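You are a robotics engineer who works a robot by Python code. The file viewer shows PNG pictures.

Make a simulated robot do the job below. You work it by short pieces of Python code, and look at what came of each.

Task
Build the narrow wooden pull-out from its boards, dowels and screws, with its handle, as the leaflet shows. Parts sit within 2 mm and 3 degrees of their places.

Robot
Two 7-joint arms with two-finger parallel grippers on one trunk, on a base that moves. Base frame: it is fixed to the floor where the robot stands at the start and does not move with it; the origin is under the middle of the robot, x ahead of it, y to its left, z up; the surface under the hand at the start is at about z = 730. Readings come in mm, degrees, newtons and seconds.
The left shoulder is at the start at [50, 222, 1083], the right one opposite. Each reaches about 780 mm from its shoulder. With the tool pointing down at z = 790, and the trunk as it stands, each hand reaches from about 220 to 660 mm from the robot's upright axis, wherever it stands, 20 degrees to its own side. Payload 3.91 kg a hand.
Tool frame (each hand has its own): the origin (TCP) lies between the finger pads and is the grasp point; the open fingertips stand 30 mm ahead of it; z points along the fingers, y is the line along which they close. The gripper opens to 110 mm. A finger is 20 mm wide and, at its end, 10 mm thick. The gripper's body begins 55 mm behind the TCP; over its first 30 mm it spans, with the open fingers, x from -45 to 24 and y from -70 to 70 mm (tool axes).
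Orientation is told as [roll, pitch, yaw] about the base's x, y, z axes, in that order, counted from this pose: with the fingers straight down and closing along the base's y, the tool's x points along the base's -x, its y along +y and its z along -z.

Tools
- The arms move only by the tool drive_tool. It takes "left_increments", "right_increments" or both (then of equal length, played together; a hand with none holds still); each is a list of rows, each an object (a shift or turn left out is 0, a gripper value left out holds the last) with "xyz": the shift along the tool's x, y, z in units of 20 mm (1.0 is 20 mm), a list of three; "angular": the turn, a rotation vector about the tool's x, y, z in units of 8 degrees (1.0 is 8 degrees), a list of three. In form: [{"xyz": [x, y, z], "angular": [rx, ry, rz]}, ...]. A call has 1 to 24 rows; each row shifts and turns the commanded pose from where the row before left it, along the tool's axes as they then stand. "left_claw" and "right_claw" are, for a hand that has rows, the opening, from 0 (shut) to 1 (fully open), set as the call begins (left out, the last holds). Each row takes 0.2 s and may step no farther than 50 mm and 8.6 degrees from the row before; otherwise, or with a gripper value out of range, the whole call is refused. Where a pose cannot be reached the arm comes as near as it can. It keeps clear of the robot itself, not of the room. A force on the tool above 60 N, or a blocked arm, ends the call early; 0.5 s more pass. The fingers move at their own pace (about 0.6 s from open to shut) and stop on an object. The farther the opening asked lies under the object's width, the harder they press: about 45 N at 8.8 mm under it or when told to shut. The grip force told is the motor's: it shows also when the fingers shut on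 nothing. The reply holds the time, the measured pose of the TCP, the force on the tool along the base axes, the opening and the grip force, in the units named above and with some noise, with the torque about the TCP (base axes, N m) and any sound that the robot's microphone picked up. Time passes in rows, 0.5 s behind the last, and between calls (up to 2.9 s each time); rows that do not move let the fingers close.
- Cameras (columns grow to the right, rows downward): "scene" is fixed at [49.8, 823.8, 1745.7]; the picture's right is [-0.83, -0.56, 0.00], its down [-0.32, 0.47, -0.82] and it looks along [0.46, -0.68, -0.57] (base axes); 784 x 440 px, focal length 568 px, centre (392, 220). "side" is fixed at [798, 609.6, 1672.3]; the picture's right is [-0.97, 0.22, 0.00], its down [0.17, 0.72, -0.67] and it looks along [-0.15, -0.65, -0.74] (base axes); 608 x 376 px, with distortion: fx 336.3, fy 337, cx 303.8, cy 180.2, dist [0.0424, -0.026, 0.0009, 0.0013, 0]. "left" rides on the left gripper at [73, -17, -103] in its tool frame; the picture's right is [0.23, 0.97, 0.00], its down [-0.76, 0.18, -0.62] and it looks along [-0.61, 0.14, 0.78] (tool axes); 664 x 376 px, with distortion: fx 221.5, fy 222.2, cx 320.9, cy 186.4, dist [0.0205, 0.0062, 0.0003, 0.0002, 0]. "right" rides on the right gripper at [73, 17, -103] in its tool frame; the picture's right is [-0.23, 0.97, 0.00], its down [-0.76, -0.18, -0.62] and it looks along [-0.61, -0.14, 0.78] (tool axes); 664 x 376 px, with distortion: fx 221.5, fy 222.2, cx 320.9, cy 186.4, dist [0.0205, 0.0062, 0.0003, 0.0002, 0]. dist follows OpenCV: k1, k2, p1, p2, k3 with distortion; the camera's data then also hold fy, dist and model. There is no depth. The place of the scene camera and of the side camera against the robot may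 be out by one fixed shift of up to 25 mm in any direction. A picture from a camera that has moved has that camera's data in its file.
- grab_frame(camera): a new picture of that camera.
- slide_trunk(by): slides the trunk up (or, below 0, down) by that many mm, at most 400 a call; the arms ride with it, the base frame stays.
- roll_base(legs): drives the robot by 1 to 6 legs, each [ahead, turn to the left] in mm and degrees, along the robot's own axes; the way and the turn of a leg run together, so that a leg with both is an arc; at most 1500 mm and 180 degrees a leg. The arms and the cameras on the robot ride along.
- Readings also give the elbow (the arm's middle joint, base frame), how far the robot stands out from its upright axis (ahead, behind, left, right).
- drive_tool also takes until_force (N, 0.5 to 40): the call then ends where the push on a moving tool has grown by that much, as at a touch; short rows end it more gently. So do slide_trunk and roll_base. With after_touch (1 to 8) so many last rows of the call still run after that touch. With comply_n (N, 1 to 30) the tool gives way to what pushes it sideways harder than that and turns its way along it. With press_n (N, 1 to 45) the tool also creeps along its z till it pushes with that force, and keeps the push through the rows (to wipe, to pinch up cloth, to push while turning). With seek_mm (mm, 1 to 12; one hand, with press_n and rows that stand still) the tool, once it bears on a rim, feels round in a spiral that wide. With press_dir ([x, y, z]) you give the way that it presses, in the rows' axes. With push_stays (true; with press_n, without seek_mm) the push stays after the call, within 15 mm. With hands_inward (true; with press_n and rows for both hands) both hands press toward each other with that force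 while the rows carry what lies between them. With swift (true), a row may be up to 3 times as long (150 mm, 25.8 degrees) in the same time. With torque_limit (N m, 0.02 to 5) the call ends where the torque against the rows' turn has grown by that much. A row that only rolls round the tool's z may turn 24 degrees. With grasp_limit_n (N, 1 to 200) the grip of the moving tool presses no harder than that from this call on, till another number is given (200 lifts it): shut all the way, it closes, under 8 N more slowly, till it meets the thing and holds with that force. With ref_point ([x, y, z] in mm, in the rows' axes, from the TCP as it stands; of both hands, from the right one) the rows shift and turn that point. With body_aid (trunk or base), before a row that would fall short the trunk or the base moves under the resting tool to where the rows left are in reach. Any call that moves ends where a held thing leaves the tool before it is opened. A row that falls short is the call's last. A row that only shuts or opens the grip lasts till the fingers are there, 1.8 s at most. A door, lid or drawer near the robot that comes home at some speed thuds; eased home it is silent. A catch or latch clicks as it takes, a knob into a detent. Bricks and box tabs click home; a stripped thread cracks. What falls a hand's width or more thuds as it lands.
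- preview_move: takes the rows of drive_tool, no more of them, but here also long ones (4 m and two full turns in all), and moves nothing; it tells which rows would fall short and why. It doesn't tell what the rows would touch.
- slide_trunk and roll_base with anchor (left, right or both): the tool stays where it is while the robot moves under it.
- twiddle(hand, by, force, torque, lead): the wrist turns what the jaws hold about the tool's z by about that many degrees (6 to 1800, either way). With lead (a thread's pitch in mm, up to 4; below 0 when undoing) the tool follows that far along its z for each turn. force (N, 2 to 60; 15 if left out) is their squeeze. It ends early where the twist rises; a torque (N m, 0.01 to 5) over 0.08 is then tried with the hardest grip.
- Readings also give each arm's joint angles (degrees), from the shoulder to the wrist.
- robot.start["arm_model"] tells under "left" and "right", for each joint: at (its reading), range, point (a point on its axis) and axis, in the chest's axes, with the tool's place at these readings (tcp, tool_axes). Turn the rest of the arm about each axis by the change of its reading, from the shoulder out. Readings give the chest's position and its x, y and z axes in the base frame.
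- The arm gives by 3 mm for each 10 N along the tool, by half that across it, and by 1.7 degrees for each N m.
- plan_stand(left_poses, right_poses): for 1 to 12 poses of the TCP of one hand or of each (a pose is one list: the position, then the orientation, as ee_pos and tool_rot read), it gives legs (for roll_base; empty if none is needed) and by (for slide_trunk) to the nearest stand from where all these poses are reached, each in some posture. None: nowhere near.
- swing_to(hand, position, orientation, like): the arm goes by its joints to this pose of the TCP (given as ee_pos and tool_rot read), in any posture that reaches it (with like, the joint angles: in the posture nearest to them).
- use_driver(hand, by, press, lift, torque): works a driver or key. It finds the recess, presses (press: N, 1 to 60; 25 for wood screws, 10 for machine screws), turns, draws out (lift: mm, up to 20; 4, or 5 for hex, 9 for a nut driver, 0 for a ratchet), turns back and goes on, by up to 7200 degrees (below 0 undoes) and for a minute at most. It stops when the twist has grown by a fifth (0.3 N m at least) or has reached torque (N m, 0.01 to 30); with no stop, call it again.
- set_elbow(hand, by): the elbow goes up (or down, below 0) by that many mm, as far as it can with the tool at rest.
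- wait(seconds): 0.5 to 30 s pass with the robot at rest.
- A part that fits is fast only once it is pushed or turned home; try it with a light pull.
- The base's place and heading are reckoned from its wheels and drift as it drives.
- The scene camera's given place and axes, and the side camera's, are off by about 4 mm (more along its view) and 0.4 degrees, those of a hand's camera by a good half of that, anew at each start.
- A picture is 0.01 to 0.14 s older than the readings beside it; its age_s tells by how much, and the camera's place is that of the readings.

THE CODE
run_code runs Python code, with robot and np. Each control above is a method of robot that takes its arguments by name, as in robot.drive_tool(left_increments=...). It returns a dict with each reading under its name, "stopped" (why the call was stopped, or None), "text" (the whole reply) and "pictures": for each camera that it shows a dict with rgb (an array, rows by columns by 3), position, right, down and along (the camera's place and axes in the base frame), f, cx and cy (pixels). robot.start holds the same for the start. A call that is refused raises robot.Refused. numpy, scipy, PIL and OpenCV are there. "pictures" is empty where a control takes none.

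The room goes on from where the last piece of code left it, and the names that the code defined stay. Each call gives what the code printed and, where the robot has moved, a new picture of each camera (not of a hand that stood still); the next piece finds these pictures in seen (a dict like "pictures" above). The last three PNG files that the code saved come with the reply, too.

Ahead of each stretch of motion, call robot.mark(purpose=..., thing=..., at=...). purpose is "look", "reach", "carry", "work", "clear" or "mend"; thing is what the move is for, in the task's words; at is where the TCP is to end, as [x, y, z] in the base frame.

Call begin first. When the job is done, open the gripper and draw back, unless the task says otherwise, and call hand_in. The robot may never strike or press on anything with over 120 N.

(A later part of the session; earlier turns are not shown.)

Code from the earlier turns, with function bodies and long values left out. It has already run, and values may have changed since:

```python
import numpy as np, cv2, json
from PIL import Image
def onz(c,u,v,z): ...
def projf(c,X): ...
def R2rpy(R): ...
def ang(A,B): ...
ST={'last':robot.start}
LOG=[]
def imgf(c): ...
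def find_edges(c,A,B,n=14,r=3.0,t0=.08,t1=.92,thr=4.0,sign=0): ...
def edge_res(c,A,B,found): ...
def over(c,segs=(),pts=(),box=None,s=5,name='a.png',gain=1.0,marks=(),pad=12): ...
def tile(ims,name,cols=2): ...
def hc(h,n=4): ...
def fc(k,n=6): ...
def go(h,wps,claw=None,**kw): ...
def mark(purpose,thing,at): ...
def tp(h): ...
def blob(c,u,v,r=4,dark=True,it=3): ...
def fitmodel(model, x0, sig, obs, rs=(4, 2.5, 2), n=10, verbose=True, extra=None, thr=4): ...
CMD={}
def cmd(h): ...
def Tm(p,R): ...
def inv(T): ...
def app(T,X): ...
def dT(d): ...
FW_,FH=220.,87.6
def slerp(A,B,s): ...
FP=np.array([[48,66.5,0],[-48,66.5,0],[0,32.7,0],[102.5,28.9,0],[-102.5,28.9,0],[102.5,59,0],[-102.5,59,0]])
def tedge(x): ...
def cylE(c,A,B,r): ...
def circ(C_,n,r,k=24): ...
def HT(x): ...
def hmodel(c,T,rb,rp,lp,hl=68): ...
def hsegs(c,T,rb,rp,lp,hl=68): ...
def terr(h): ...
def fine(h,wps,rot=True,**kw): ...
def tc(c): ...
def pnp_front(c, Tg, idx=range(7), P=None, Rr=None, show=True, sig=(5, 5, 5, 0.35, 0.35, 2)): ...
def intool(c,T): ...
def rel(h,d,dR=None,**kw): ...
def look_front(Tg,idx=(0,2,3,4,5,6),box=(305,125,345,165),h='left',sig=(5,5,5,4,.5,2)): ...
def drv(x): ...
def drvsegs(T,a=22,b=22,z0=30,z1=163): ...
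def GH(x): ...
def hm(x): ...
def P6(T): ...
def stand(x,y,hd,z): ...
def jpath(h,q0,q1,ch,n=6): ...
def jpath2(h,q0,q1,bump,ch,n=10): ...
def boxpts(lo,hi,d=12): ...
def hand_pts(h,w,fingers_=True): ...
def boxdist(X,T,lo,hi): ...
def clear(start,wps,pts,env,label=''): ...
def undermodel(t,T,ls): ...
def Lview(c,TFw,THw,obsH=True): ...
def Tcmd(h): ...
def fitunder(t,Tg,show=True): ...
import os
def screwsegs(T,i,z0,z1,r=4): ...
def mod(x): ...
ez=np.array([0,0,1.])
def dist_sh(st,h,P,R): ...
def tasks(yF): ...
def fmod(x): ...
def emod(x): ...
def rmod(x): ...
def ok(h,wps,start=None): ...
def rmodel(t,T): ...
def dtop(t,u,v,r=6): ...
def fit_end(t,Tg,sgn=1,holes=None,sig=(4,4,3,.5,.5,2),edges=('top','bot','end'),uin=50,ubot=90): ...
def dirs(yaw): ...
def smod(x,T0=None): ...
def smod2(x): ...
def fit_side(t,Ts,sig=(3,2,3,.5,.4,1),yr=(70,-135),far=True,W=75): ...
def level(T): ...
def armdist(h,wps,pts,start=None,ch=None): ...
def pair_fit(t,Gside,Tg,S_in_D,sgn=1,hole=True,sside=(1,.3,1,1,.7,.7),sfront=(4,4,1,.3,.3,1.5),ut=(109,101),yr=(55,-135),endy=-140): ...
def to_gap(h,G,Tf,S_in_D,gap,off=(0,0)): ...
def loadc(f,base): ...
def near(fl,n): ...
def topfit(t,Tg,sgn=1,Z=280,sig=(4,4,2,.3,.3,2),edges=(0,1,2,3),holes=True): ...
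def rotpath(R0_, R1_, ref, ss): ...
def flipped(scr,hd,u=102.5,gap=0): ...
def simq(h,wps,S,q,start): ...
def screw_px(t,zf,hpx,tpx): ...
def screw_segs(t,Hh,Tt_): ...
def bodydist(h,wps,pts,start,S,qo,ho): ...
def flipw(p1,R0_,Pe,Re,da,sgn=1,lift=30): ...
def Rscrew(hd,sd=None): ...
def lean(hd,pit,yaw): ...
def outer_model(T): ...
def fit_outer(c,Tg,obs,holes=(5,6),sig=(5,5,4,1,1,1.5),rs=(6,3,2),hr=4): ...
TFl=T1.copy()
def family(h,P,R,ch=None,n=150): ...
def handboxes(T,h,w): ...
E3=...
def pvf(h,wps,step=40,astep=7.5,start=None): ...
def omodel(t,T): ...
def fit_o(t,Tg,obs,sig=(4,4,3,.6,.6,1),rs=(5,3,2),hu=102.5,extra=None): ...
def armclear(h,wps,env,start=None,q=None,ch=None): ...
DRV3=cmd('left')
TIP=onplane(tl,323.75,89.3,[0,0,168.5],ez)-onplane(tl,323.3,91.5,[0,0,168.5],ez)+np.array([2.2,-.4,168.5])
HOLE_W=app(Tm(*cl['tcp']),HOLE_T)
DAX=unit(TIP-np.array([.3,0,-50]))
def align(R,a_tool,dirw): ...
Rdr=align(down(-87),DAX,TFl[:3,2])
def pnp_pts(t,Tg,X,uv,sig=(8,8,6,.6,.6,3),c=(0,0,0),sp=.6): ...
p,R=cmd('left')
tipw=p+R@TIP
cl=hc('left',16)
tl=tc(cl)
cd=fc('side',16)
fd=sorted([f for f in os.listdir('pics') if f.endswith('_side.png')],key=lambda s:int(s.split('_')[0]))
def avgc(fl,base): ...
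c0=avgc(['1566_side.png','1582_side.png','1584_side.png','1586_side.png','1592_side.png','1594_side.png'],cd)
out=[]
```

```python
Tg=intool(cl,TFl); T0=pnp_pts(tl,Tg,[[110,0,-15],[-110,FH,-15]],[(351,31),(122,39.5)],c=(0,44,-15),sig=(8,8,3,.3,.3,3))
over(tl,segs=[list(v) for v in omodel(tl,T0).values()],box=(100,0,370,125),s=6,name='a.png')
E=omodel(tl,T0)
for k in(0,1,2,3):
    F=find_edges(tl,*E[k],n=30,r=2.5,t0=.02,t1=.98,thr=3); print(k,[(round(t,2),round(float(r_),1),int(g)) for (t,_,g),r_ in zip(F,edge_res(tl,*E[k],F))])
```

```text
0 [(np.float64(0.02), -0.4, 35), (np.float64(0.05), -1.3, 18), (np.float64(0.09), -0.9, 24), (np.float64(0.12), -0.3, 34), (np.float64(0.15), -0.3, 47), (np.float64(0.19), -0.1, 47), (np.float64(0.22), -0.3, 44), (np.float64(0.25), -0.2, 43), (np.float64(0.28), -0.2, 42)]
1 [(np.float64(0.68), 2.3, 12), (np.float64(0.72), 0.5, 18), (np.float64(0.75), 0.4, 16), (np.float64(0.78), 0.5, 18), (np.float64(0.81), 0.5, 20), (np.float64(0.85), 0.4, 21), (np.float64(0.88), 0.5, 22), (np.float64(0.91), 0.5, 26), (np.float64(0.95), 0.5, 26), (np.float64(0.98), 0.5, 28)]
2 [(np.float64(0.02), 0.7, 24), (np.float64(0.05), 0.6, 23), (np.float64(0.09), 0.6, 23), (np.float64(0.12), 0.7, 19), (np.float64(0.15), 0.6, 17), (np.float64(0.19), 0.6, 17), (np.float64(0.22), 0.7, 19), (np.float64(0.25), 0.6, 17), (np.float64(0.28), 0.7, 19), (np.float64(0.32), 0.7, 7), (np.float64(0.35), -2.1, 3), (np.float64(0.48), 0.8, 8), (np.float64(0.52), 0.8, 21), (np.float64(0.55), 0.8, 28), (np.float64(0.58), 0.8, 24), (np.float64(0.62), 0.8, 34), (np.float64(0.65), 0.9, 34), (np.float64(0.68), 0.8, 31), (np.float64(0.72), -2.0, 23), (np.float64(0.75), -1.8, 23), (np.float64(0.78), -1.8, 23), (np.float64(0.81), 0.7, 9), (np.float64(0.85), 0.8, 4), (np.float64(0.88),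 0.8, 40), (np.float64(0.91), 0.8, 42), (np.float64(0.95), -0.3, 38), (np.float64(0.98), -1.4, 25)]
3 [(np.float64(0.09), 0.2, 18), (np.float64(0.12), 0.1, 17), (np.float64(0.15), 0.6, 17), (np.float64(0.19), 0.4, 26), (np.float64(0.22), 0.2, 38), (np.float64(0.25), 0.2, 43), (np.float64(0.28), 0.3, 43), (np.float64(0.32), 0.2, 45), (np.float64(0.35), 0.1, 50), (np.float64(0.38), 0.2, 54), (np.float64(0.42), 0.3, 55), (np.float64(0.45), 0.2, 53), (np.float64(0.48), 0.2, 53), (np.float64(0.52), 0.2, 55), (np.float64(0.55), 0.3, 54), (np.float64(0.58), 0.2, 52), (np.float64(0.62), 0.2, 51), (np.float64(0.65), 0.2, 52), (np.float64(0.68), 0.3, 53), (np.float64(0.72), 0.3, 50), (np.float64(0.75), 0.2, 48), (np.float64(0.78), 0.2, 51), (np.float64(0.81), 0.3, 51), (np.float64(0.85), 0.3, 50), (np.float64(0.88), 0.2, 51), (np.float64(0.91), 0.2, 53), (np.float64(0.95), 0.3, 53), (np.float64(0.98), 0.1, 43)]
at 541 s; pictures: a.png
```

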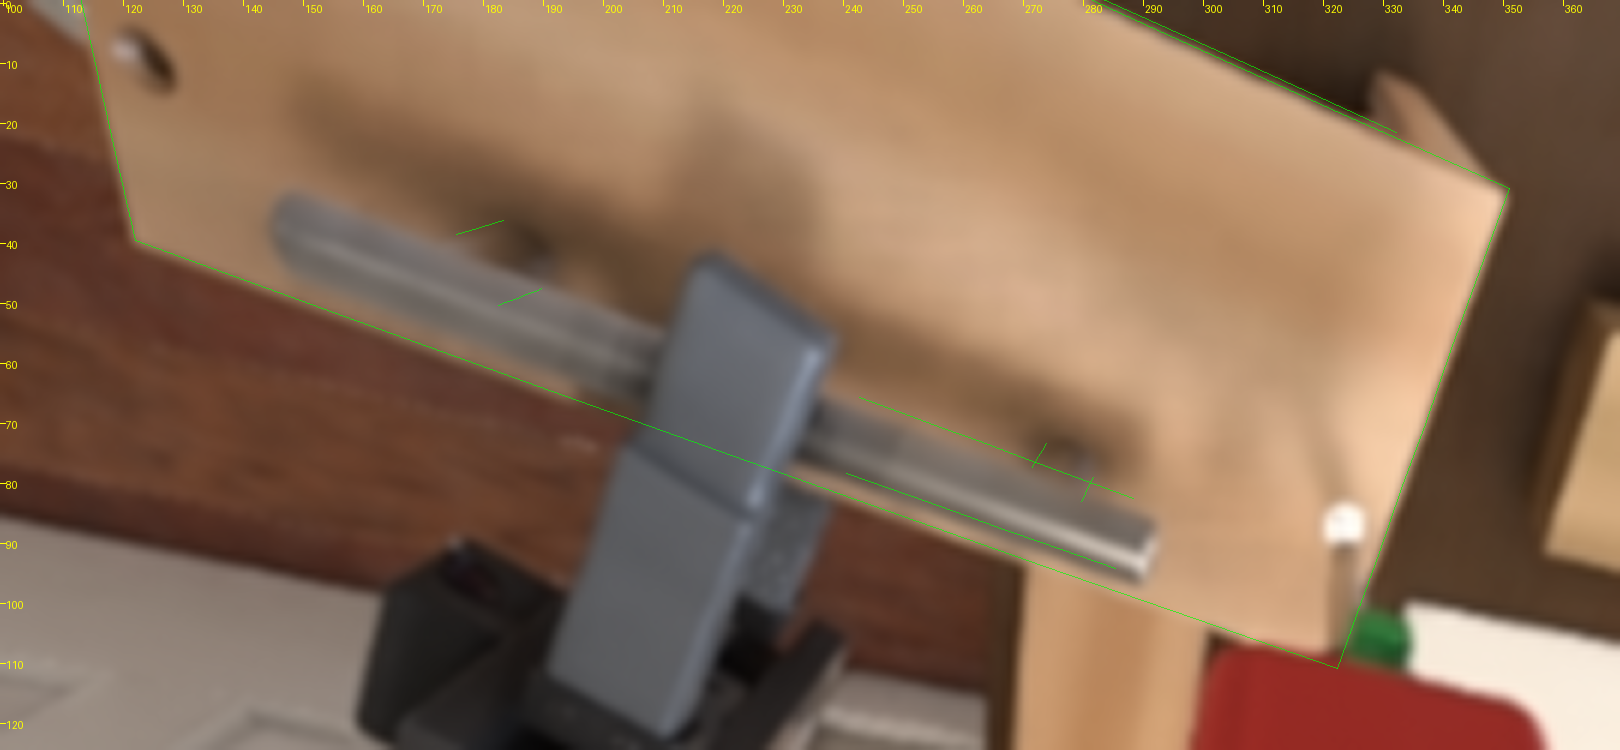

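```python
import inspect
np.set_printoptions(precision=2,suppress=True,linewidth=160)
for n in ['G_F','TFl','TF0','S_in_D1','Gs','DRV3','DRV_HOME2','HOLE_W','R_SET','TIP','DAX','Rdr','SCR_H','SCR_T','DW','FP','FR','FH','T0']:
    print(n,globals().get(n))
print(ST['last']['text'])
```

```text
G_F [[  0.96   0.26   0.   -16.56]
 [  0.     0.     1.    25.5 ]
 [  0.26  -0.96  -0.    74.57]
 [  0.     0.     0.     1.  ]]
TFl [[   1.     -0.04    0.01  404.48]
 [  -0.04   -1.      0.     32.72]
 [   0.01   -0.     -1.   1008.05]
 [   0.      0.      0.      1.  ]]
TF0 [[ -0.07  -1.     0.   443.69]
 [  1.    -0.07   0.    11.45]
 [  0.     0.     1.   744.3 ]
 [  0.     0.     0.     1.  ]]
S_in_D1 [[  0.    0.    1.  110. ]
 [  1.    0.    0.   37.5]
 [  0.    1.    0.  140. ]
 [  0.    0.    0.    1. ]]
Gs [[  0.     1.     0.     0.  ]
 [  0.88   0.    -0.47 -10.92]
 [ -0.47   0.    -0.88  18.19]
 [  0.     0.     0.     1.  ]]
DRV3 (array([652.89, -47.75, 906.42]), array([[-0.04,  1.  ,  0.  ],
       [ 1.  ,  0.04,  0.  ],
       [ 0.  ,  0.  , -1.  ]]))
DRV_HOME2 (array([648.15, -46.61, 906.12]), array([[-0.04,  1.  ,  0.  ],
       [ 1.  ,  0.04,  0.  ],
       [ 0.  ,  0.  , -1.  ]]))
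HOLE_W [649.47 -46.12 798.98]
R_SET (array([370.9 ,   4.85, 720.44]), array([[-0.35, -0.01,  0.94],
       [ 0.94, -0.  ,  0.35],
       [ 0.  ,  1.  ,  0.01]]))
TIP [  4.64  -0.45 168.5 ]
DAX [ 0.02 -0.    1.  ]
Rdr [[-0.05  1.    0.02]
 [ 1.    0.05 -0.02]
 [-0.02  0.01 -1.  ]]
SCR_H [14.6  0.  26.5]
SCR_T [-20.4   0.   28.9]
DW {'dw2': array([658.04, 249.48, 762.8 ]), 'dw3': array([632.7 , 273.37, 762.8 ]), 'dw4': array([659.86, 287.07, 762.8 ]), 'dw5': array([696.36, 270.87, 762.8 ]), 'dw1': array([655.47, 224.38, 762.8 ]), 'dw6': array([711.09, 226.14, 762.8 ])}
FP [[  48.     66.3     0.  ]
 [ -48.     66.3     0.  ]
 [   0.     32.7     0.  ]
 [ 102.5    29.05    0.  ]
 [-102.5    29.05    0.  ]
 [ 102.5    59.1     0.  ]
 [-102.5    59.1     0.  ]]
FR [2.3, 2.3, 4, 4, 4, 2.3, 2.3]
FH 87.6
T0 [[ -0.11  -0.99   0.03  75.4 ]
 [  0.99  -0.11  -0.01 -94.59]
 [  0.01   0.02   1.   192.08]
 [  0.     0.     0.     1.  ]]
t: 536.6
left_ee_pos: [498.2, -33.0, 1202.1]
left_tool_rot: [1.3, -1.3, -86.9]
left_ft_force: [0.4, -0.1, -3.5]
left_ft_torque: [0.0, 0.0, -0.04]
left_grip_width: 41.5
left_grasp_force: 44.5
left_joint angles: [110.0, 47.7, -87.4, 91.9, 103.1, -105.3, -3.4]
left_elbow: [445.8, 238.3, 1304.8]
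right_ee_pos: [395.2, -41.5, 1033.3]
right_tool_rot: [-90.3, 0.7, 160.9]
right_ft_force: [0.2, 1.8, 0.0]
right_ft_torque: [-0.02, -0.02, 0.03]
right_grip_width: 50.4
right_grasp_force: 45.4
right_joint angles: [72.7, 9.6, -104.2, 75.0, 11.3, 42.7, -32.0]
right_elbow: [96.1, -349.0, 1139.0]
left joints allow a turn about the tool's z of: [170.0, -180.0]
trunk travel left (down, up): [-472.0, 10.0]
robot x, y, heading: [-17.2, 52.0, -37.2]
stands out: [517.0, 293.0, 492.0, 320.0]
chest position: [-14.3, 52.4, 1230.1]
chest axes: [[0.797, -0.604, -0.0002], [0.604, 0.797, 0.0001], [0.0001, -0.0002, 1.0]]
stops so far: 1
at 541 s; pictures: none, as the robot has not moved
```

```python
cs=fc('scene',8); cd=fc('side',8); cl=hc('left',8); tl=tc(cl); cr=hc('right',6); tr=tc(cr)
a=over(cs,box=[0,0,784,440],s=1.4,name='a.png')
b=over(tl,box=[290,55,360,115],s=12,name=None)
hp=np.array([503,-31,1024.])
u=projf(cd,hp)[0]; c_=over(cd,box=[int(u[0])-35,int(u[1])-30,int(u[0])+35,int(u[1])+30],s=12,name=None)
u=projf(cs,hp)[0]; d_=over(cs,box=[int(u[0])-35,int(u[1])-30,int(u[0])+35,int(u[1])+30],s=12,name=None)
e_=over(tr,box=[0,0,664,376],s=1.25,name=None)
tile([b,c_,d_,e_],'b.png')
over(tl,box=[0,0,664,376],s=1.6,name='c.png')
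```

```text
at 546 s; pictures: a.png, b.png, c.png
```

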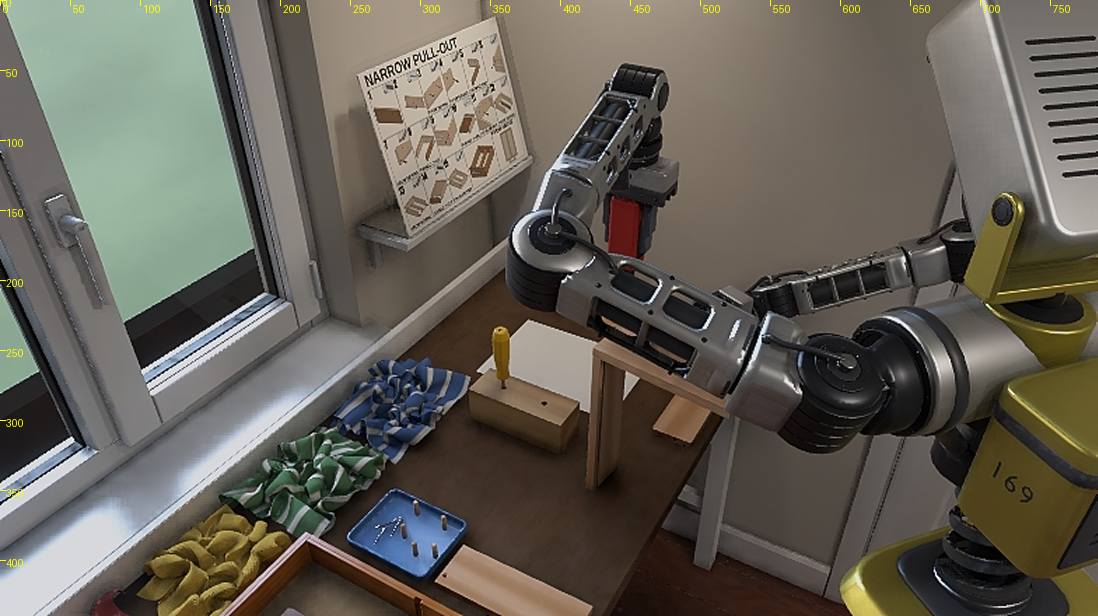

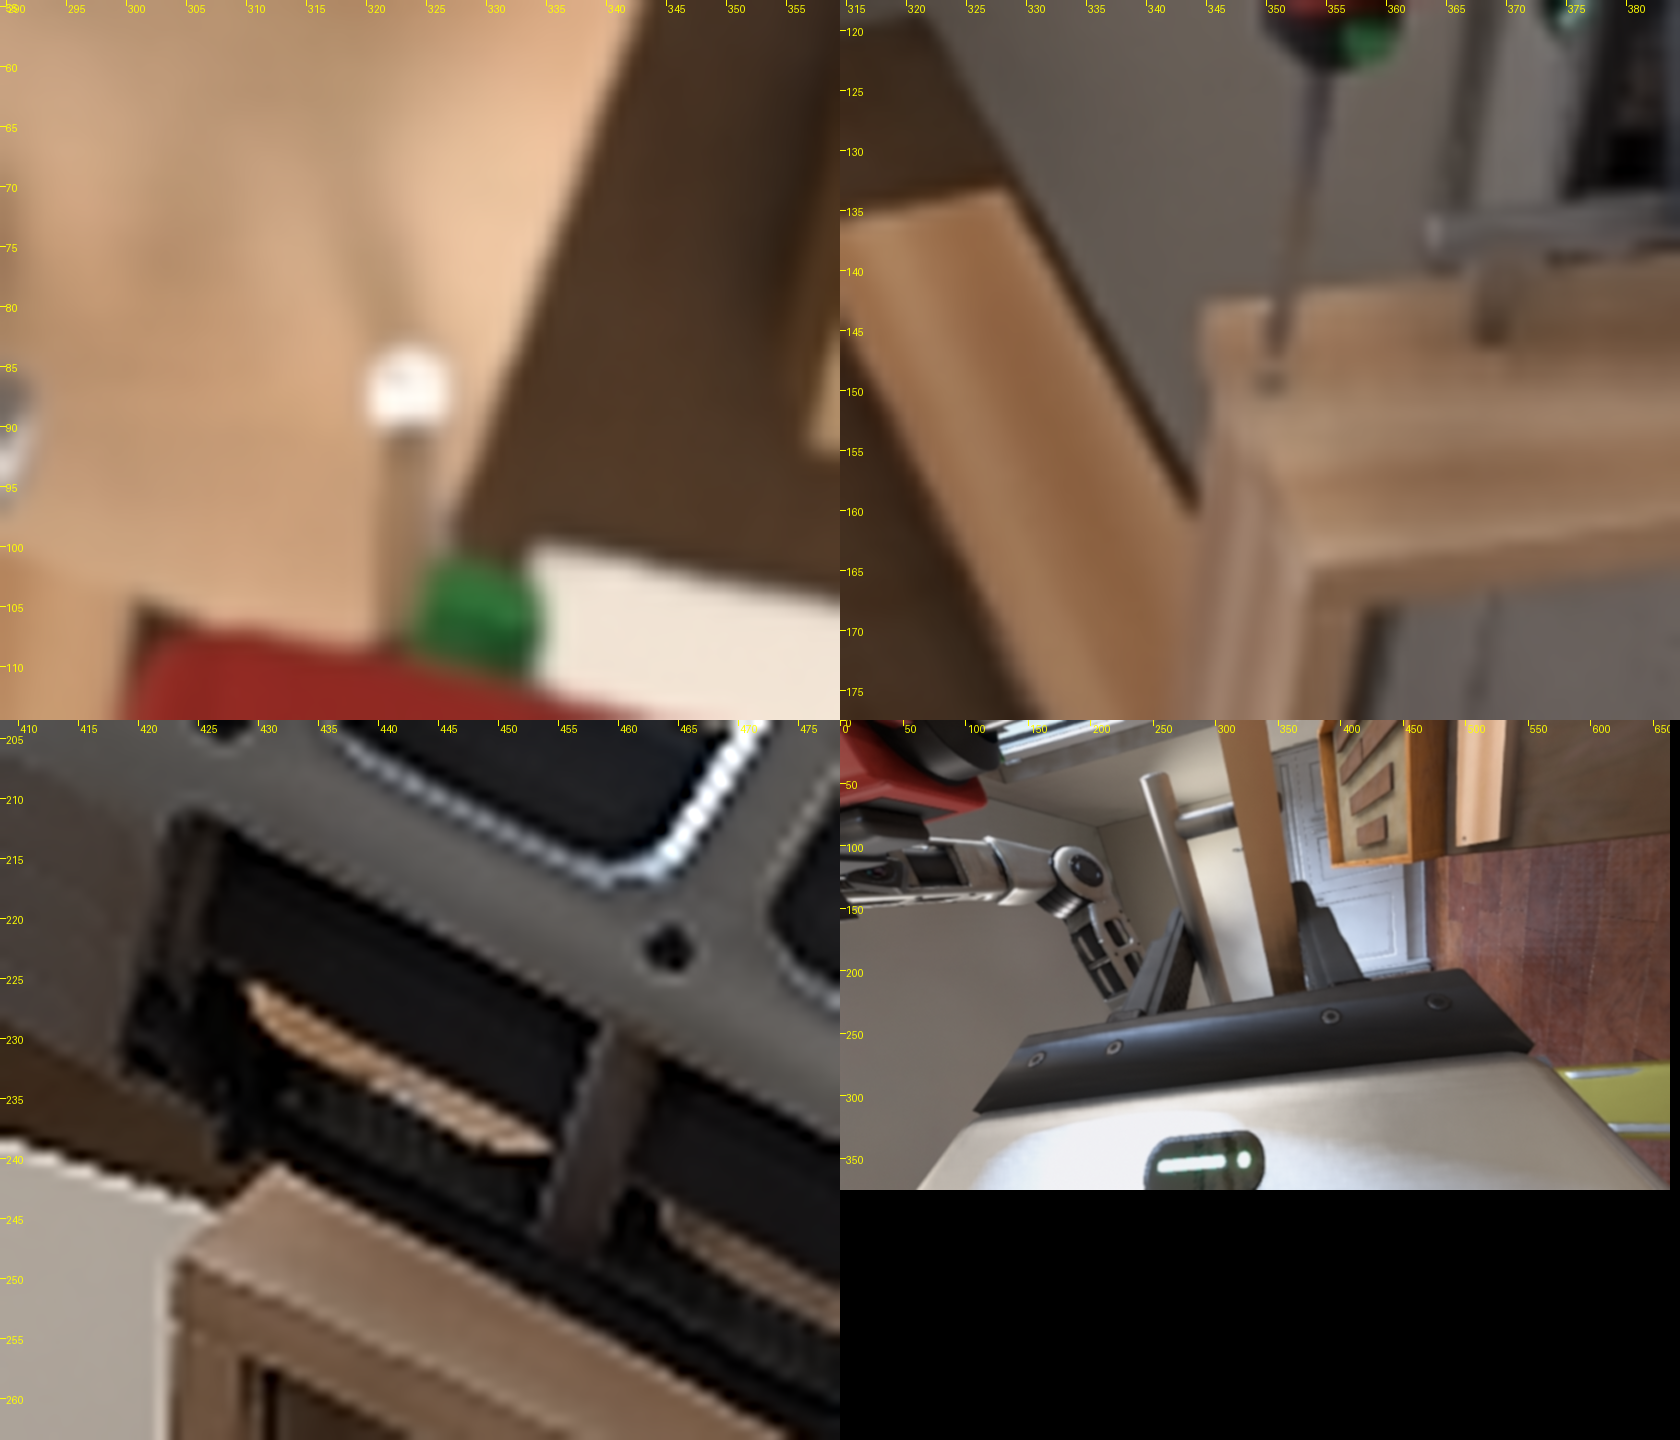

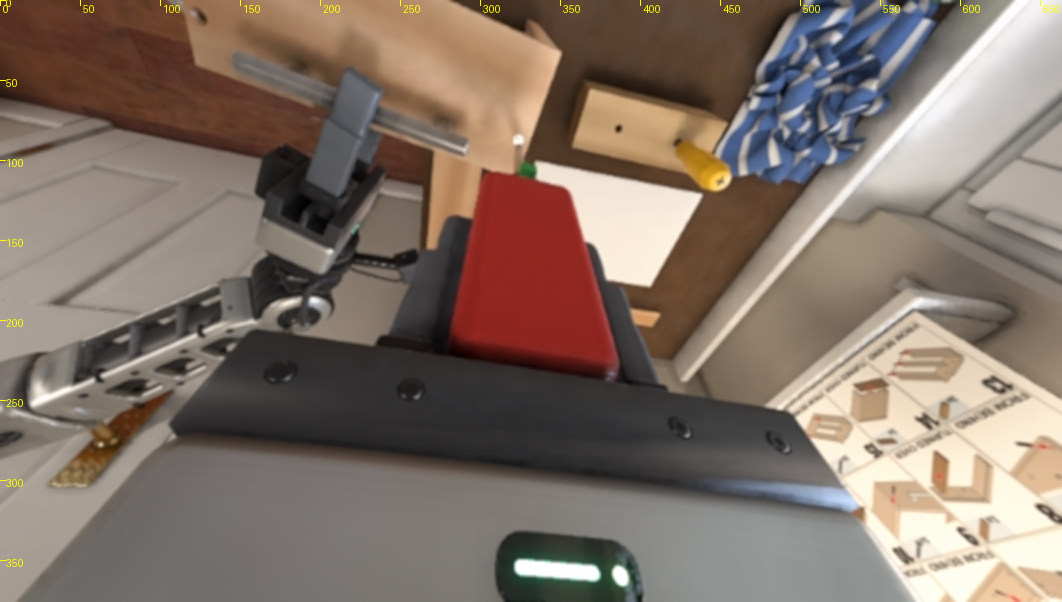

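```python
E=outer_model(T0); print(E.keys())
obs=[(0,(.12,.28)),(1,(.72,.98)),(2,(.02,.28)),(2,(.52,.68)),(3,(.22,.95))]
C=Tm(np.array([102.5,59.1,-15.]),np.eye(3)); f=lambda x:T0@C@dT(x)@inv(C)
h6=blob(tl,*projf(tl,app(T0,[-102.5,59.1,-15]))[0],5)
print(h6,projf(tl,app(T0,[-102.5,59.1,-15])))
x=fitmodel(lambda x:outer_model(f(x)),np.zeros(6),(4,4,5,1,1,2),[(tl,k,tt) for k,tt in obs],rs=(4,3,2),n=12,thr=3)
T1=f(x)
print('hole in tool',app(T1,[102.5,59.1,-15]),'px',projf(tl,app(T1,[102.5,59.1,-15])),'other',projf(tl,app(T1,[-102.5,59.1,-15])))
over(tl,[list(v) for v in outer_model(T1).values()]+[circ(app(T1,[102.5,59.1,-15]),T1[:3,2],4),circ(app(T1,[-102.5,59.1,-15]),T1[:3,2],2.3)],box=[100,0,370,120],s=5,name='a.png')
```

```text
dict_keys([0, 1, 2, 3, 'low'])
[125.83  10.2 ] [[123.81   8.64]]
fit [-0.07  0.05 -3.08 -0.25  0.71 -0.1 ] [(0, 12, 0.02, 0.07), (1, 12, -0.01, 0.05), (2, 12, -0.01, 0.1), (2, 12, 0.05, 0.07), (3, 12, -0.01, 0.07)]
hole in tool [  4.7    0.73 176.81] px [[324.47  87.29]] other [[123.49   9.19]]
at 546 s; pictures: a.png
```

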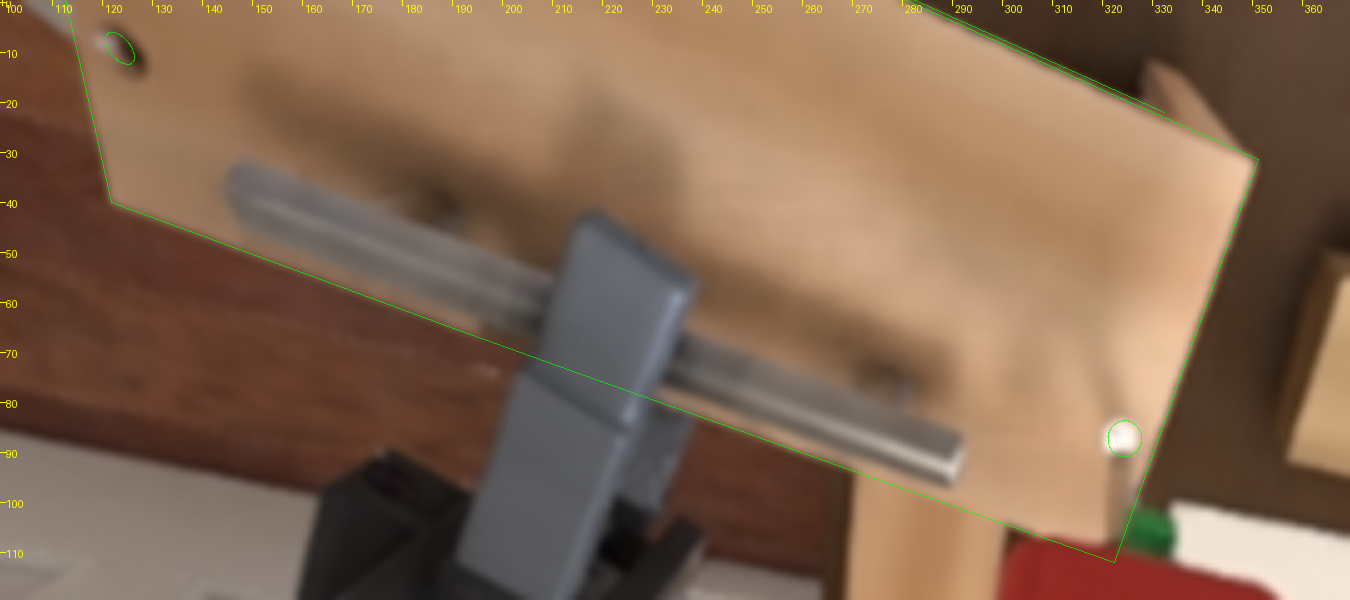

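```python
hb=blob(cl,386,80,4); print(hb,onz(cl,*hb,799))
pL,RL=tp('left'); print(pL,RL, 'cmd',CMD.get('left'))
# bit vertical
Rb=align(DRV3[1],DAX,-ez); print(Rb,ang(Rb,DRV3[1]),ang(Rb,Rdr))
for Rr_ in (DRV3[1],Rb):
    print(HOLE_W-Rr_@TIP, Rr_@TIP)
for i in range(len(LOG)-1,0,-1):
    e=LOG[i]
    if 'left_true' in e and abs(e['left_true'][0][0]-650)<15 and e['left_true'][0][2]<1010: print(i,round(e['t'],1),e['left_true'][0],R2rpy(e['left_true'][1]),e['left_grip_width'],e['left_ft_force'],e['chest position'],np.round(e['left_joint angles']))
    if e['t']<470: break
```

```text
[386.18  79.97] [649.03 -46.21 799.  ]
[ 497.68  -33.33 1203.95] [[-0.06  1.    0.02]
 [ 1.    0.06 -0.02]
 [-0.02  0.02 -1.  ]] cmd (array([ 500.23,  -33.91, 1204.35]), array([[-0.05,  1.  ,  0.02],
       [ 1.  ,  0.05, -0.02],
       [-0.02,  0.01, -1.  ]]))
[[-0.04  1.    0.  ]
 [ 1.    0.04 -0.02]
 [-0.02  0.   -1.  ]] 1.1666263012103815 0.8348918952179601
[649.6  -50.84 967.48] [  -0.13    4.72 -168.5 ]
[649.63 -47.41 967.54] [  -0.16    1.29 -168.56]
186 488.4 [ 651.78  -48.3  1001.99] [  0.22  -0.18 -87.26] 41.5 [0.1, 0.0, -2.7] [-15.5, 52.8, 1230.5] [ 72.  30. -54.  48.  60. -98. -40.]
184 486.2 [649.92 -49.51 907.68] [ -0.3    0.03 -87.34] 41.5 [-3.3, 0.3, 0.5] [-16.0, 52.1, 1230.9] [ 65.  25. -54.  37.  57. -87. -44.]
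183 484.8 [650.75 -48.99 906.61] [ -0.03  -0.01 -87.16] 79.3 [0.5, 0.2, 0.1] [-15.8, 52.1, 1230.9] [ 65.  25. -54.  37.  57. -86. -44.]
at 546 s; pictures: none, as the robot has not moved
```

```python
CMD.pop('left',None)
Hw=np.array([649.3,-46.2,799.])
Ph=Hw+[0,0,10]-Rb@TIP
wps=[(np.array([540,-37,1212.]),slerp(RL,Rb,.3)),(np.array([610,-43,1180.]),slerp(RL,Rb,.7)),(np.array([645,-46.5,1090.]),Rb),(Ph,Rb)]
drv=np.vstack([boxpts((-22,-22,-55),(22,22,75)),boxpts((2,-3,75),(7,3,168.5),6)])
clear(tp('left'),wps,np.vstack([drv,hand_pts('left',41.5)]),{k:E3[k] for k in('front','handle','side','yellow','right_fing','right_body','right_cam')})
armclear('left',wps,{k:E3[k] for k in('front','handle','side','yellow','right_fing','right_body','right_cam')})
assert ok('left',wps)
mark('carry','electric driver',Ph)
go('left',wps,pad=1)
cl=hc('left',6); tl=tc(cl)
Ht=app(inv(Tm(*cl['tcp'])),Hw); print(Ht,projf(tl,Ht))
over(tl,[circ(TIP+DAX*10,DAX,4)],pts=[TIP],box=[295,60,355,115],s=14,name='a.png')
```

```text
clear  {'front': (11, [498, -33, 1204]), 'handle': (30, [498, -33, 1204]), 'side': (26, [498, -33, 1204]), 'yellow': (48, [649, -47, 978])}
  arm axis {} [ 85.  35. -94.  49.  92. -81. -36.] [ 455.  167. 1207.]
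t=550.8 stopped=None
  L p=[648.5 -47.9 976.9] rpy=[ -0.   -1.2 -87.4] F=[0.0, 0.1, -2.9] T=[0.01, -0.01, -0.01] w=41.5 g=44.6 q=[84, 35, -92, 48, 91, -81, -36] el=[455, 167, 1206]
  | stops so far: 1
  err left [0.97 0.43 0.68] 0.16
[  5.29   1.13 177.7 ] [[324.91  86.64]]
at 551 s; pictures: scene, left, side, a.png
```

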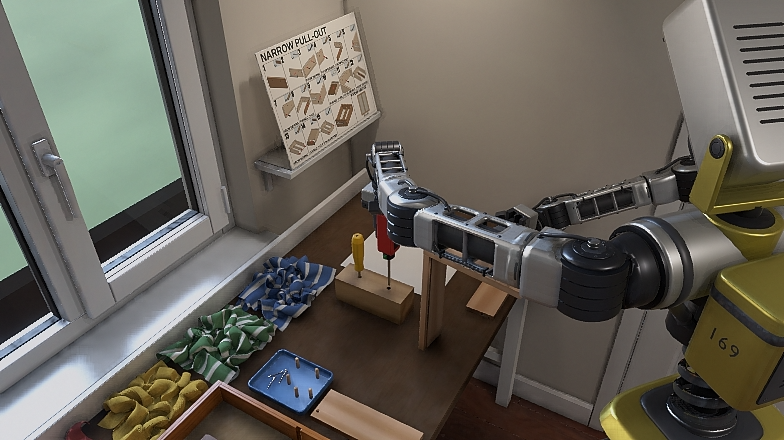

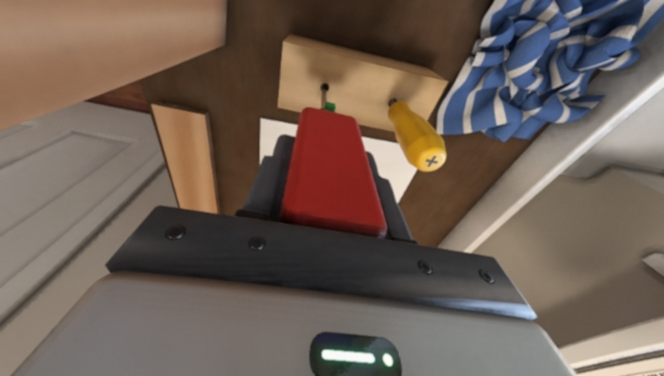

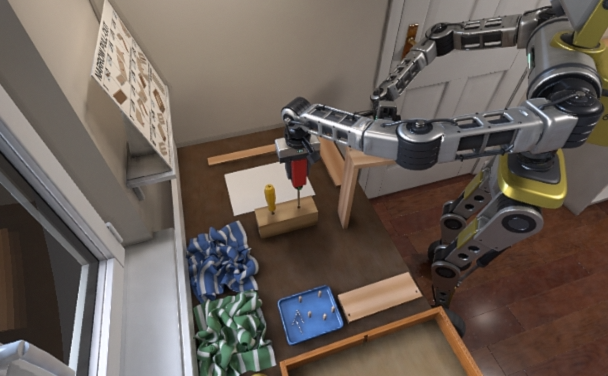

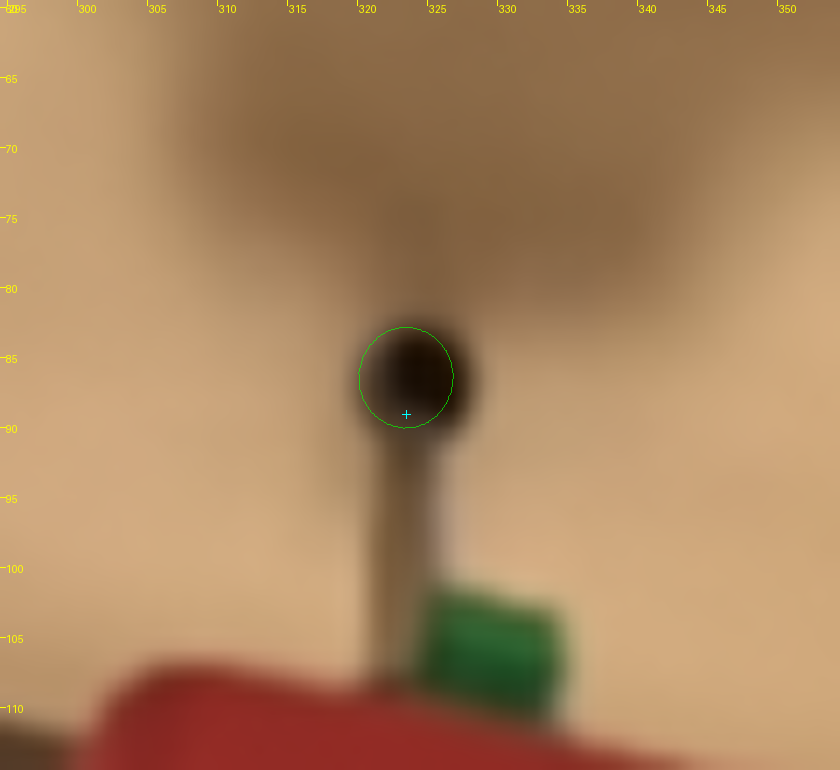

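```python
p,R_=cmd('left'); p1=p+[0.8,0,-6]; p2=p+[0.8,0,-73.5]
assert ok('left',[(p1,R_),(p2,R_)])
mark('carry','electric driver',p2+[0,0,2])
r=go('left',[(p1,R_),(p2,R_)],until_force=2.5,step=12)
```

```text
t=555.0 stopped=stopped in row 3 (left hand): the force on the tool changed by as much as was asked; the commanded pose now lies on the row's line, as far along as the tool got
  L p=[648.7 -46.5 960.7] rpy=[ -0.1  -1.1 -87.4] F=[0.9, 0.4, -3.1] T=[0.03, 0.02, 0.01] w=41.5 g=44.1 q=[82, 34, -92, 46, 90, -80, -37] el=[454, 161, 1198]
  | stops so far: 1 | stopped in row 3 (left hand): the force on the tool changed by as much as was asked; the commanded pose now lies on the row's line, as far along as the tool got
  err left [  1.55  -1.04 -56.68] 0.2
at 555 s; pictures: scene, left, side
```

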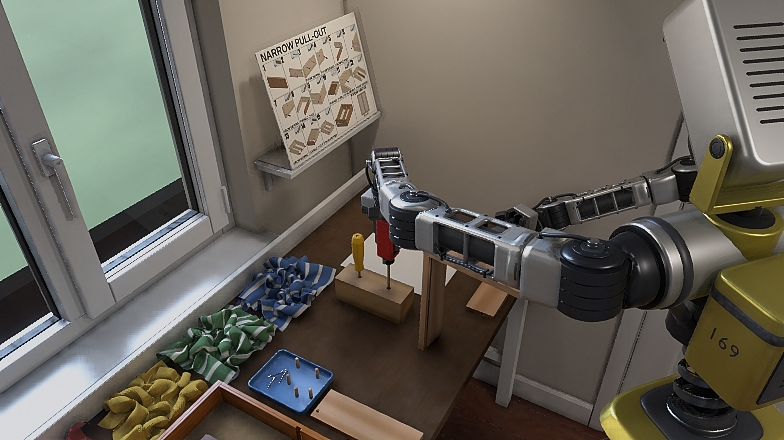

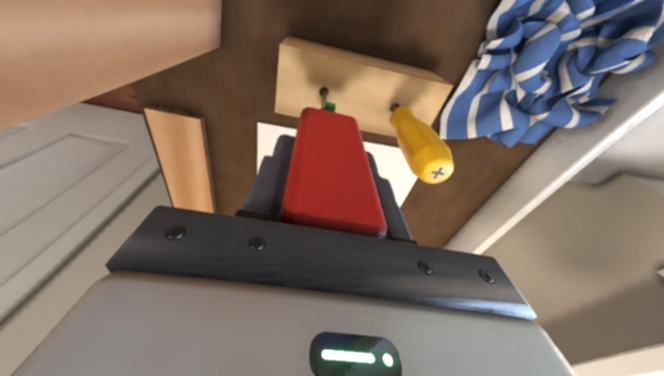

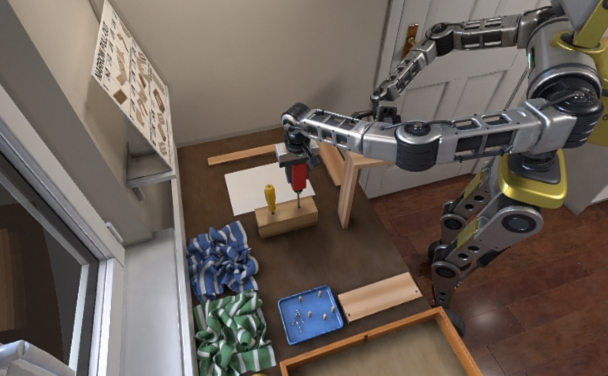

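```python
p,R_=cmd('left'); p1=p+[0.6,0.2,-8]; p2=p+[0.6,0.2,-57]
mark('carry','electric driver',p2+[0,0,2])
r=go('left',[(p1,Rb),(p2,Rb)],until_force=4,step=12)
```

```text
t=556.1 stopped=stopped in row 2 (left hand): the force on the tool changed by as much as was asked; the commanded pose now lies on the row's line, as far along as the tool got
  L p=[649.1 -46.5 960.7] rpy=[ -0.1  -1.  -87.4] F=[-0.4, 0.6, -2.6] T=[0.07, 0.09, -0.01] w=41.5 g=45.2 q=[82, 34, -92, 46, 90, -80, -38] el=[454, 163, 1201]
  | stops so far: 1 | stopped in row 2 (left hand): the force on the tool changed by as much as was asked; the commanded pose now lies on the row's line, as far along as the tool got
  err left [  0.18   0.28 -56.99] 0.29
at 556 s; pictures: scene, side
```

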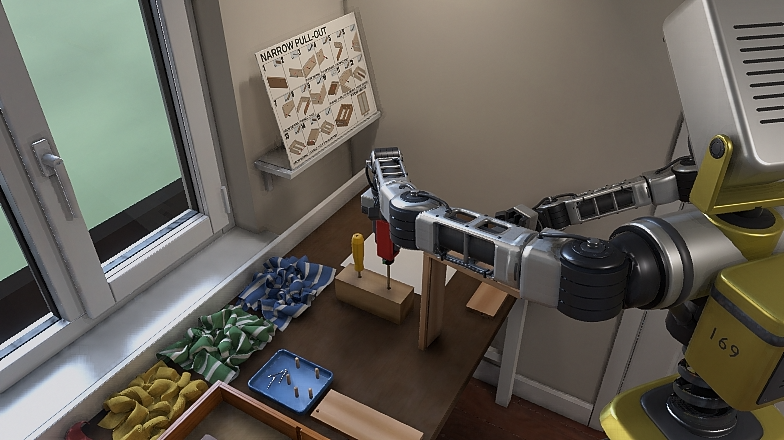

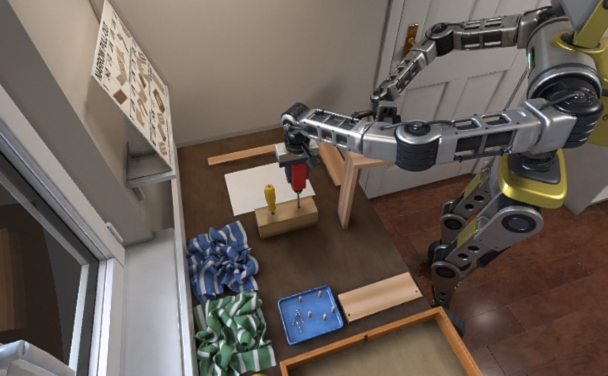

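```python
cl=hc('left',8); tl=tc(cl); cs=fc('scene',8); cd=fc('side',8)
a=over(tl,[circ(TIP-DAX*6.5,DAX,4.5)],pts=[TIP],box=[300,70,350,115],s=14,name=None)
u=projf(cs,Hw)[0]; b=over(cs,[circ(Hw,ez,4.5)],box=[int(u[0])-25,int(u[1])-30,int(u[0])+25,int(u[1])+15],s=14,name=None,gain=1.5)
u=projf(cd,Hw)[0]; c_=over(cd,[circ(Hw,ez,4.5)],box=[int(u[0])-25,int(u[1])-30,int(u[0])+25,int(u[1])+15],s=14,name=None,gain=1.5)
tile([a,b,c_],'a.png',3)
for e in LOG[-3:]: print(e['text'][:400])
```

```text
t: 550.8
left_ee_pos: [648.3, -45.5, 975.9]
left_tool_rot: [-0.1, -1.1, -87.4]
left_ft_force: [0.0, 0.1, -2.9]
left_ft_torque: [0.01, -0.01, -0.01]
left_grip_width: 41.5
left_grasp_force: 44.6
left_joint angles: [83.7, 34.6, -92.4, 48.3, 90.7, -81.2, -36.5]
left_elbow: [455.8, 167.3, 1206.3]
right_ee_pos: [395.4, -41.5, 1033.3]
right_tool_rot: [-90.3, 0.7, 160.9]
right_ft_force: [-0.6, 0.6, 0.3]
r
t: 555.0
left_ee_pos: [649.6, -45.5, 959.6]
left_tool_rot: [-0.1, -1.0, -87.5]
left_ft_force: [0.9, 0.4, -3.1]
left_ft_torque: [0.03, 0.02, 0.01]
left_grip_width: 41.5
left_grasp_force: 44.1
left_joint angles: [81.9, 33.7, -92.1, 46.5, 90.3, -79.9, -37.4]
left_elbow: [454.9, 161.3, 1198.7]
right_ee_pos: [395.4, -41.4, 1033.2]
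right_tool_rot: [-90.3, 0.7, 160.9]
right_ft_force: [-1.0, -0.6, -0.8]
r
t: 556.1
left_ee_pos: [650.0, -45.5, 959.7]
left_tool_rot: [-0.1, -0.9, -87.4]
left_ft_force: [-0.4, 0.6, -2.6]
left_ft_torque: [0.07, 0.09, -0.01]
left_grip_width: 41.5
left_grasp_force: 45.2
left_joint angles: [81.8, 33.5, -91.8, 46.1, 90.1, -80.0, -37.6]
left_elbow: [454.2, 163.1, 1201.7]
right_ee_pos: [395.3, -41.4, 1033.2]
right_tool_rot: [-90.3, 0.8, 160.9]
right_ft_force: [-0.5, 0.4, -1.1]
at 561 s; pictures: none, as the robot has not moved
```

View /workdir/runs/start0/a.png

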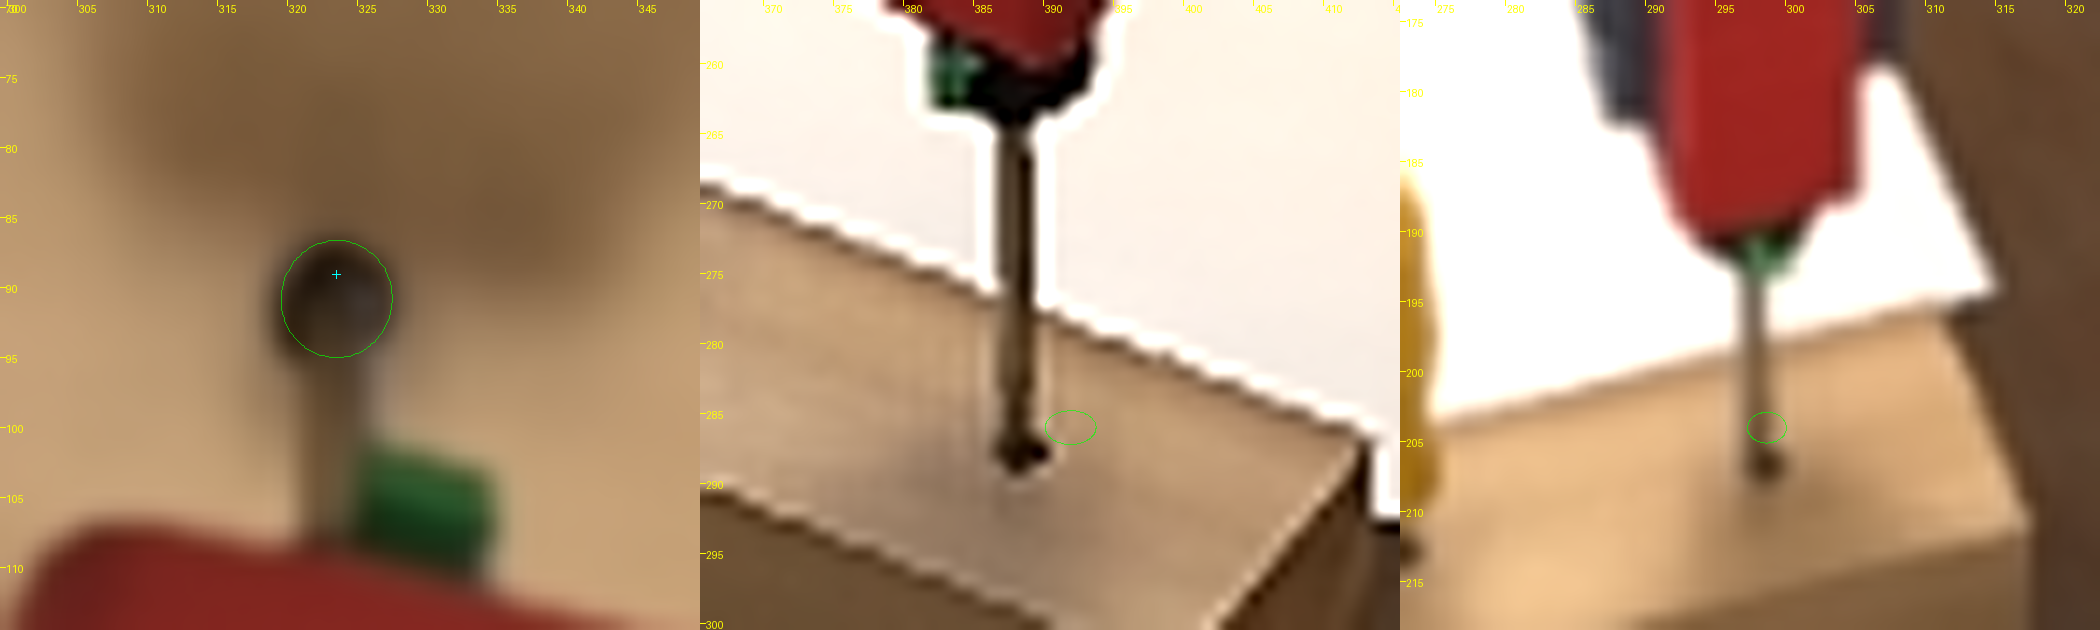

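```python
p,R_=cmd('left'); p1=p+[-1.5,-0.3,0.3]; p2=p+[-1.5,-0.3,-57]
mark('mend','electric driver',p2+[0,0,2])
r=go('left',[(p1,R_),(p1+[0,0,-4],R_),(p2,R_)],until_force=4,step=12)
```

```text
t=562.0 stopped=stopped in row 3 (left hand): the force on the tool changed by as much as was asked; the commanded pose now lies on the row's line, as far along as the tool got
  L p=[649.4 -47.8 960.6] rpy=[ -0.1  -0.9 -87.4] F=[0.8, 0.4, -2.0] T=[0.08, 0.07, 0.0] w=41.5 g=44.5 q=[82, 33, -92, 46, 90, -80, -38] el=[452, 161, 1194]
  | stops so far: 1 | stopped in row 3 (left hand): the force on the tool changed by as much as was asked; the commanded pose now lies on the row's line, as far along as the tool got
  err left [ -1.23  -0.36 -56.82] 0.13
at 562 s; pictures: scene, side
```

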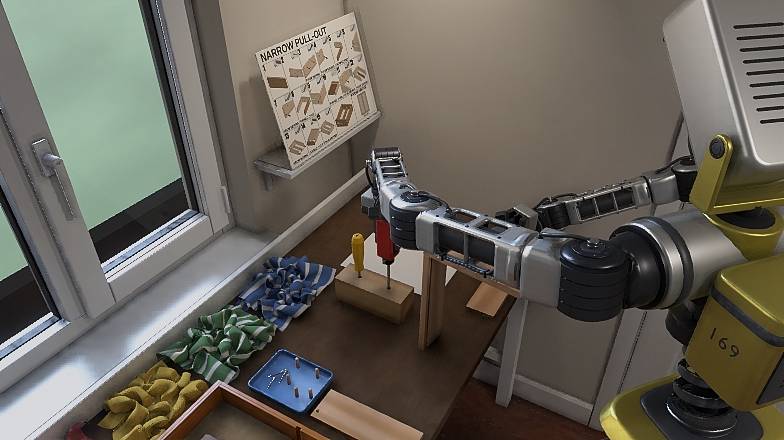

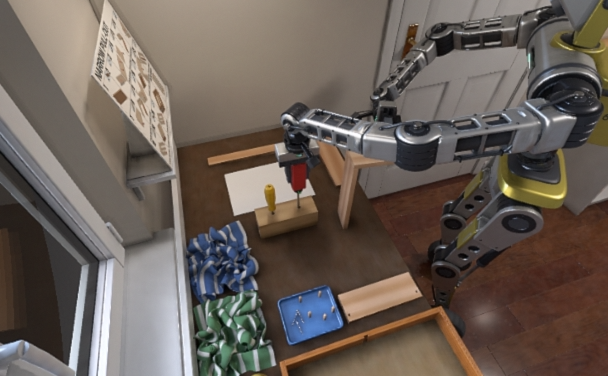

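```python
cl=hc('left',10); tl=tc(cl); cs=fc('scene',12); cd=fc('side',12)
a=over(tl,[],pts=[TIP],box=[310,78,340,108],s=22,name=None,gain=1.8)
b=over(cs,[],box=[376,270,400,294],s=27,name=None,gain=1.3)
c_=over(cd,[],box=[288,192,308,212],s=33,name=None,gain=1.1)
tile([a,b,c_],'b.png',3)
print(imgf(tl).mean(2)[84:100,316:331].round().astype(int))
print(imgf(cs).mean(2)[282:293,383:394].round().astype(int))
print(imgf(cd).mean(2)[200:211,294:303].round().astype(int))
print(cl['tcp'][0])
```

```text
[[103 101  99  96  93  89  86  85  84  84  85  86  88  89  89]
 [108 106 103  99  96  91  86  85  83  84  86  87  89  90  90]
 [114 111 107 103  97  88  81  76  75  78  84  87  90  92  91]
 [119 116 113 106  94  78  61  52  52  60  73  83  90  93  94]
 [124 122 116 103  82  59  37  28  31  39  53  71  87  94  97]
 [130 128 118  94  65  40  24  25  30  31  36  57  84  98 101]
 [134 131 117  85  51  31  25  29  35  37  36  52  83 101 106]
 [137 132 113  76  42  30  33  36  40  45  46  54  83 103 110]
 [139 132 113  74  39  32  40  42  44  50  53  59  87 107 114]
 [140 134 116  78  41  34  44  48  49  55  61  69  95 112 119]
 [142 135 120  88  51  38  49  54  55  62  75  88 107 118 123]
 [142 135 124 103  74  53  55  58  59  70  91 109 118 123 127]
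 [141 134 126 115  98  74  64  62  63  73  98 118 125 127 131]
 [142 134 126 120 109  88  72  66  65  75  99 121 129 132 135]
 [143 136 128 121 113  94  76  69  69  77 101 124 134 137 140]
 [145 138 130 124 116  97  80  74  73  80 102 127 139 142 144]]
[[104 108 102 113  60  44  37 112  96 100  96]
 [103 106 100 111  57  36  33 115 102 105 101]
 [ 96 100  96 106  75  26  55 111  99 106 104]
 [ 97  96  91 100  72  21  51 110  96 103 100]
 [ 95  98  89  97  68  23  54 114  97 102 101]
 [ 88  93  85  85  38  21  14  53 101  97  96]
 [ 85  90  85  76  36  10   8  23  98  93  92]
 [ 81  83  81  86  69  22  45  95  90  88  87]
 [ 79  81  80  82  74  80  82  81  86  87  87]
 [ 80  80  77  77  70  73  71  76  82  85  85]
 [ 81  81  80  79  70  73  74  77  81  83  84]]
[[101 101 102  85  66  90 108 112 115]
 [109 111 111  88  66  90 113 117 117]
 [117 118 116  88  63  85 114 117 118]
 [122 122 119  87  59  82 112 114 115]
 [121 120 117  87  56  79 109 109 109]
 [119 117 113  83  53  79 103 104 103]
 [113 111 106  76  42  45  76  96  97]
 [108 105 101  70  39  32  64  88  90]
 [104 102  98  80  59  55  75  84  83]
 [102  97  93  81  73  72  79  80  79]
 [102  96  90  79  75  74  79  79  79]]
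[649.64 -46.81 961.68]
at 568 s; pictures: b.png
```

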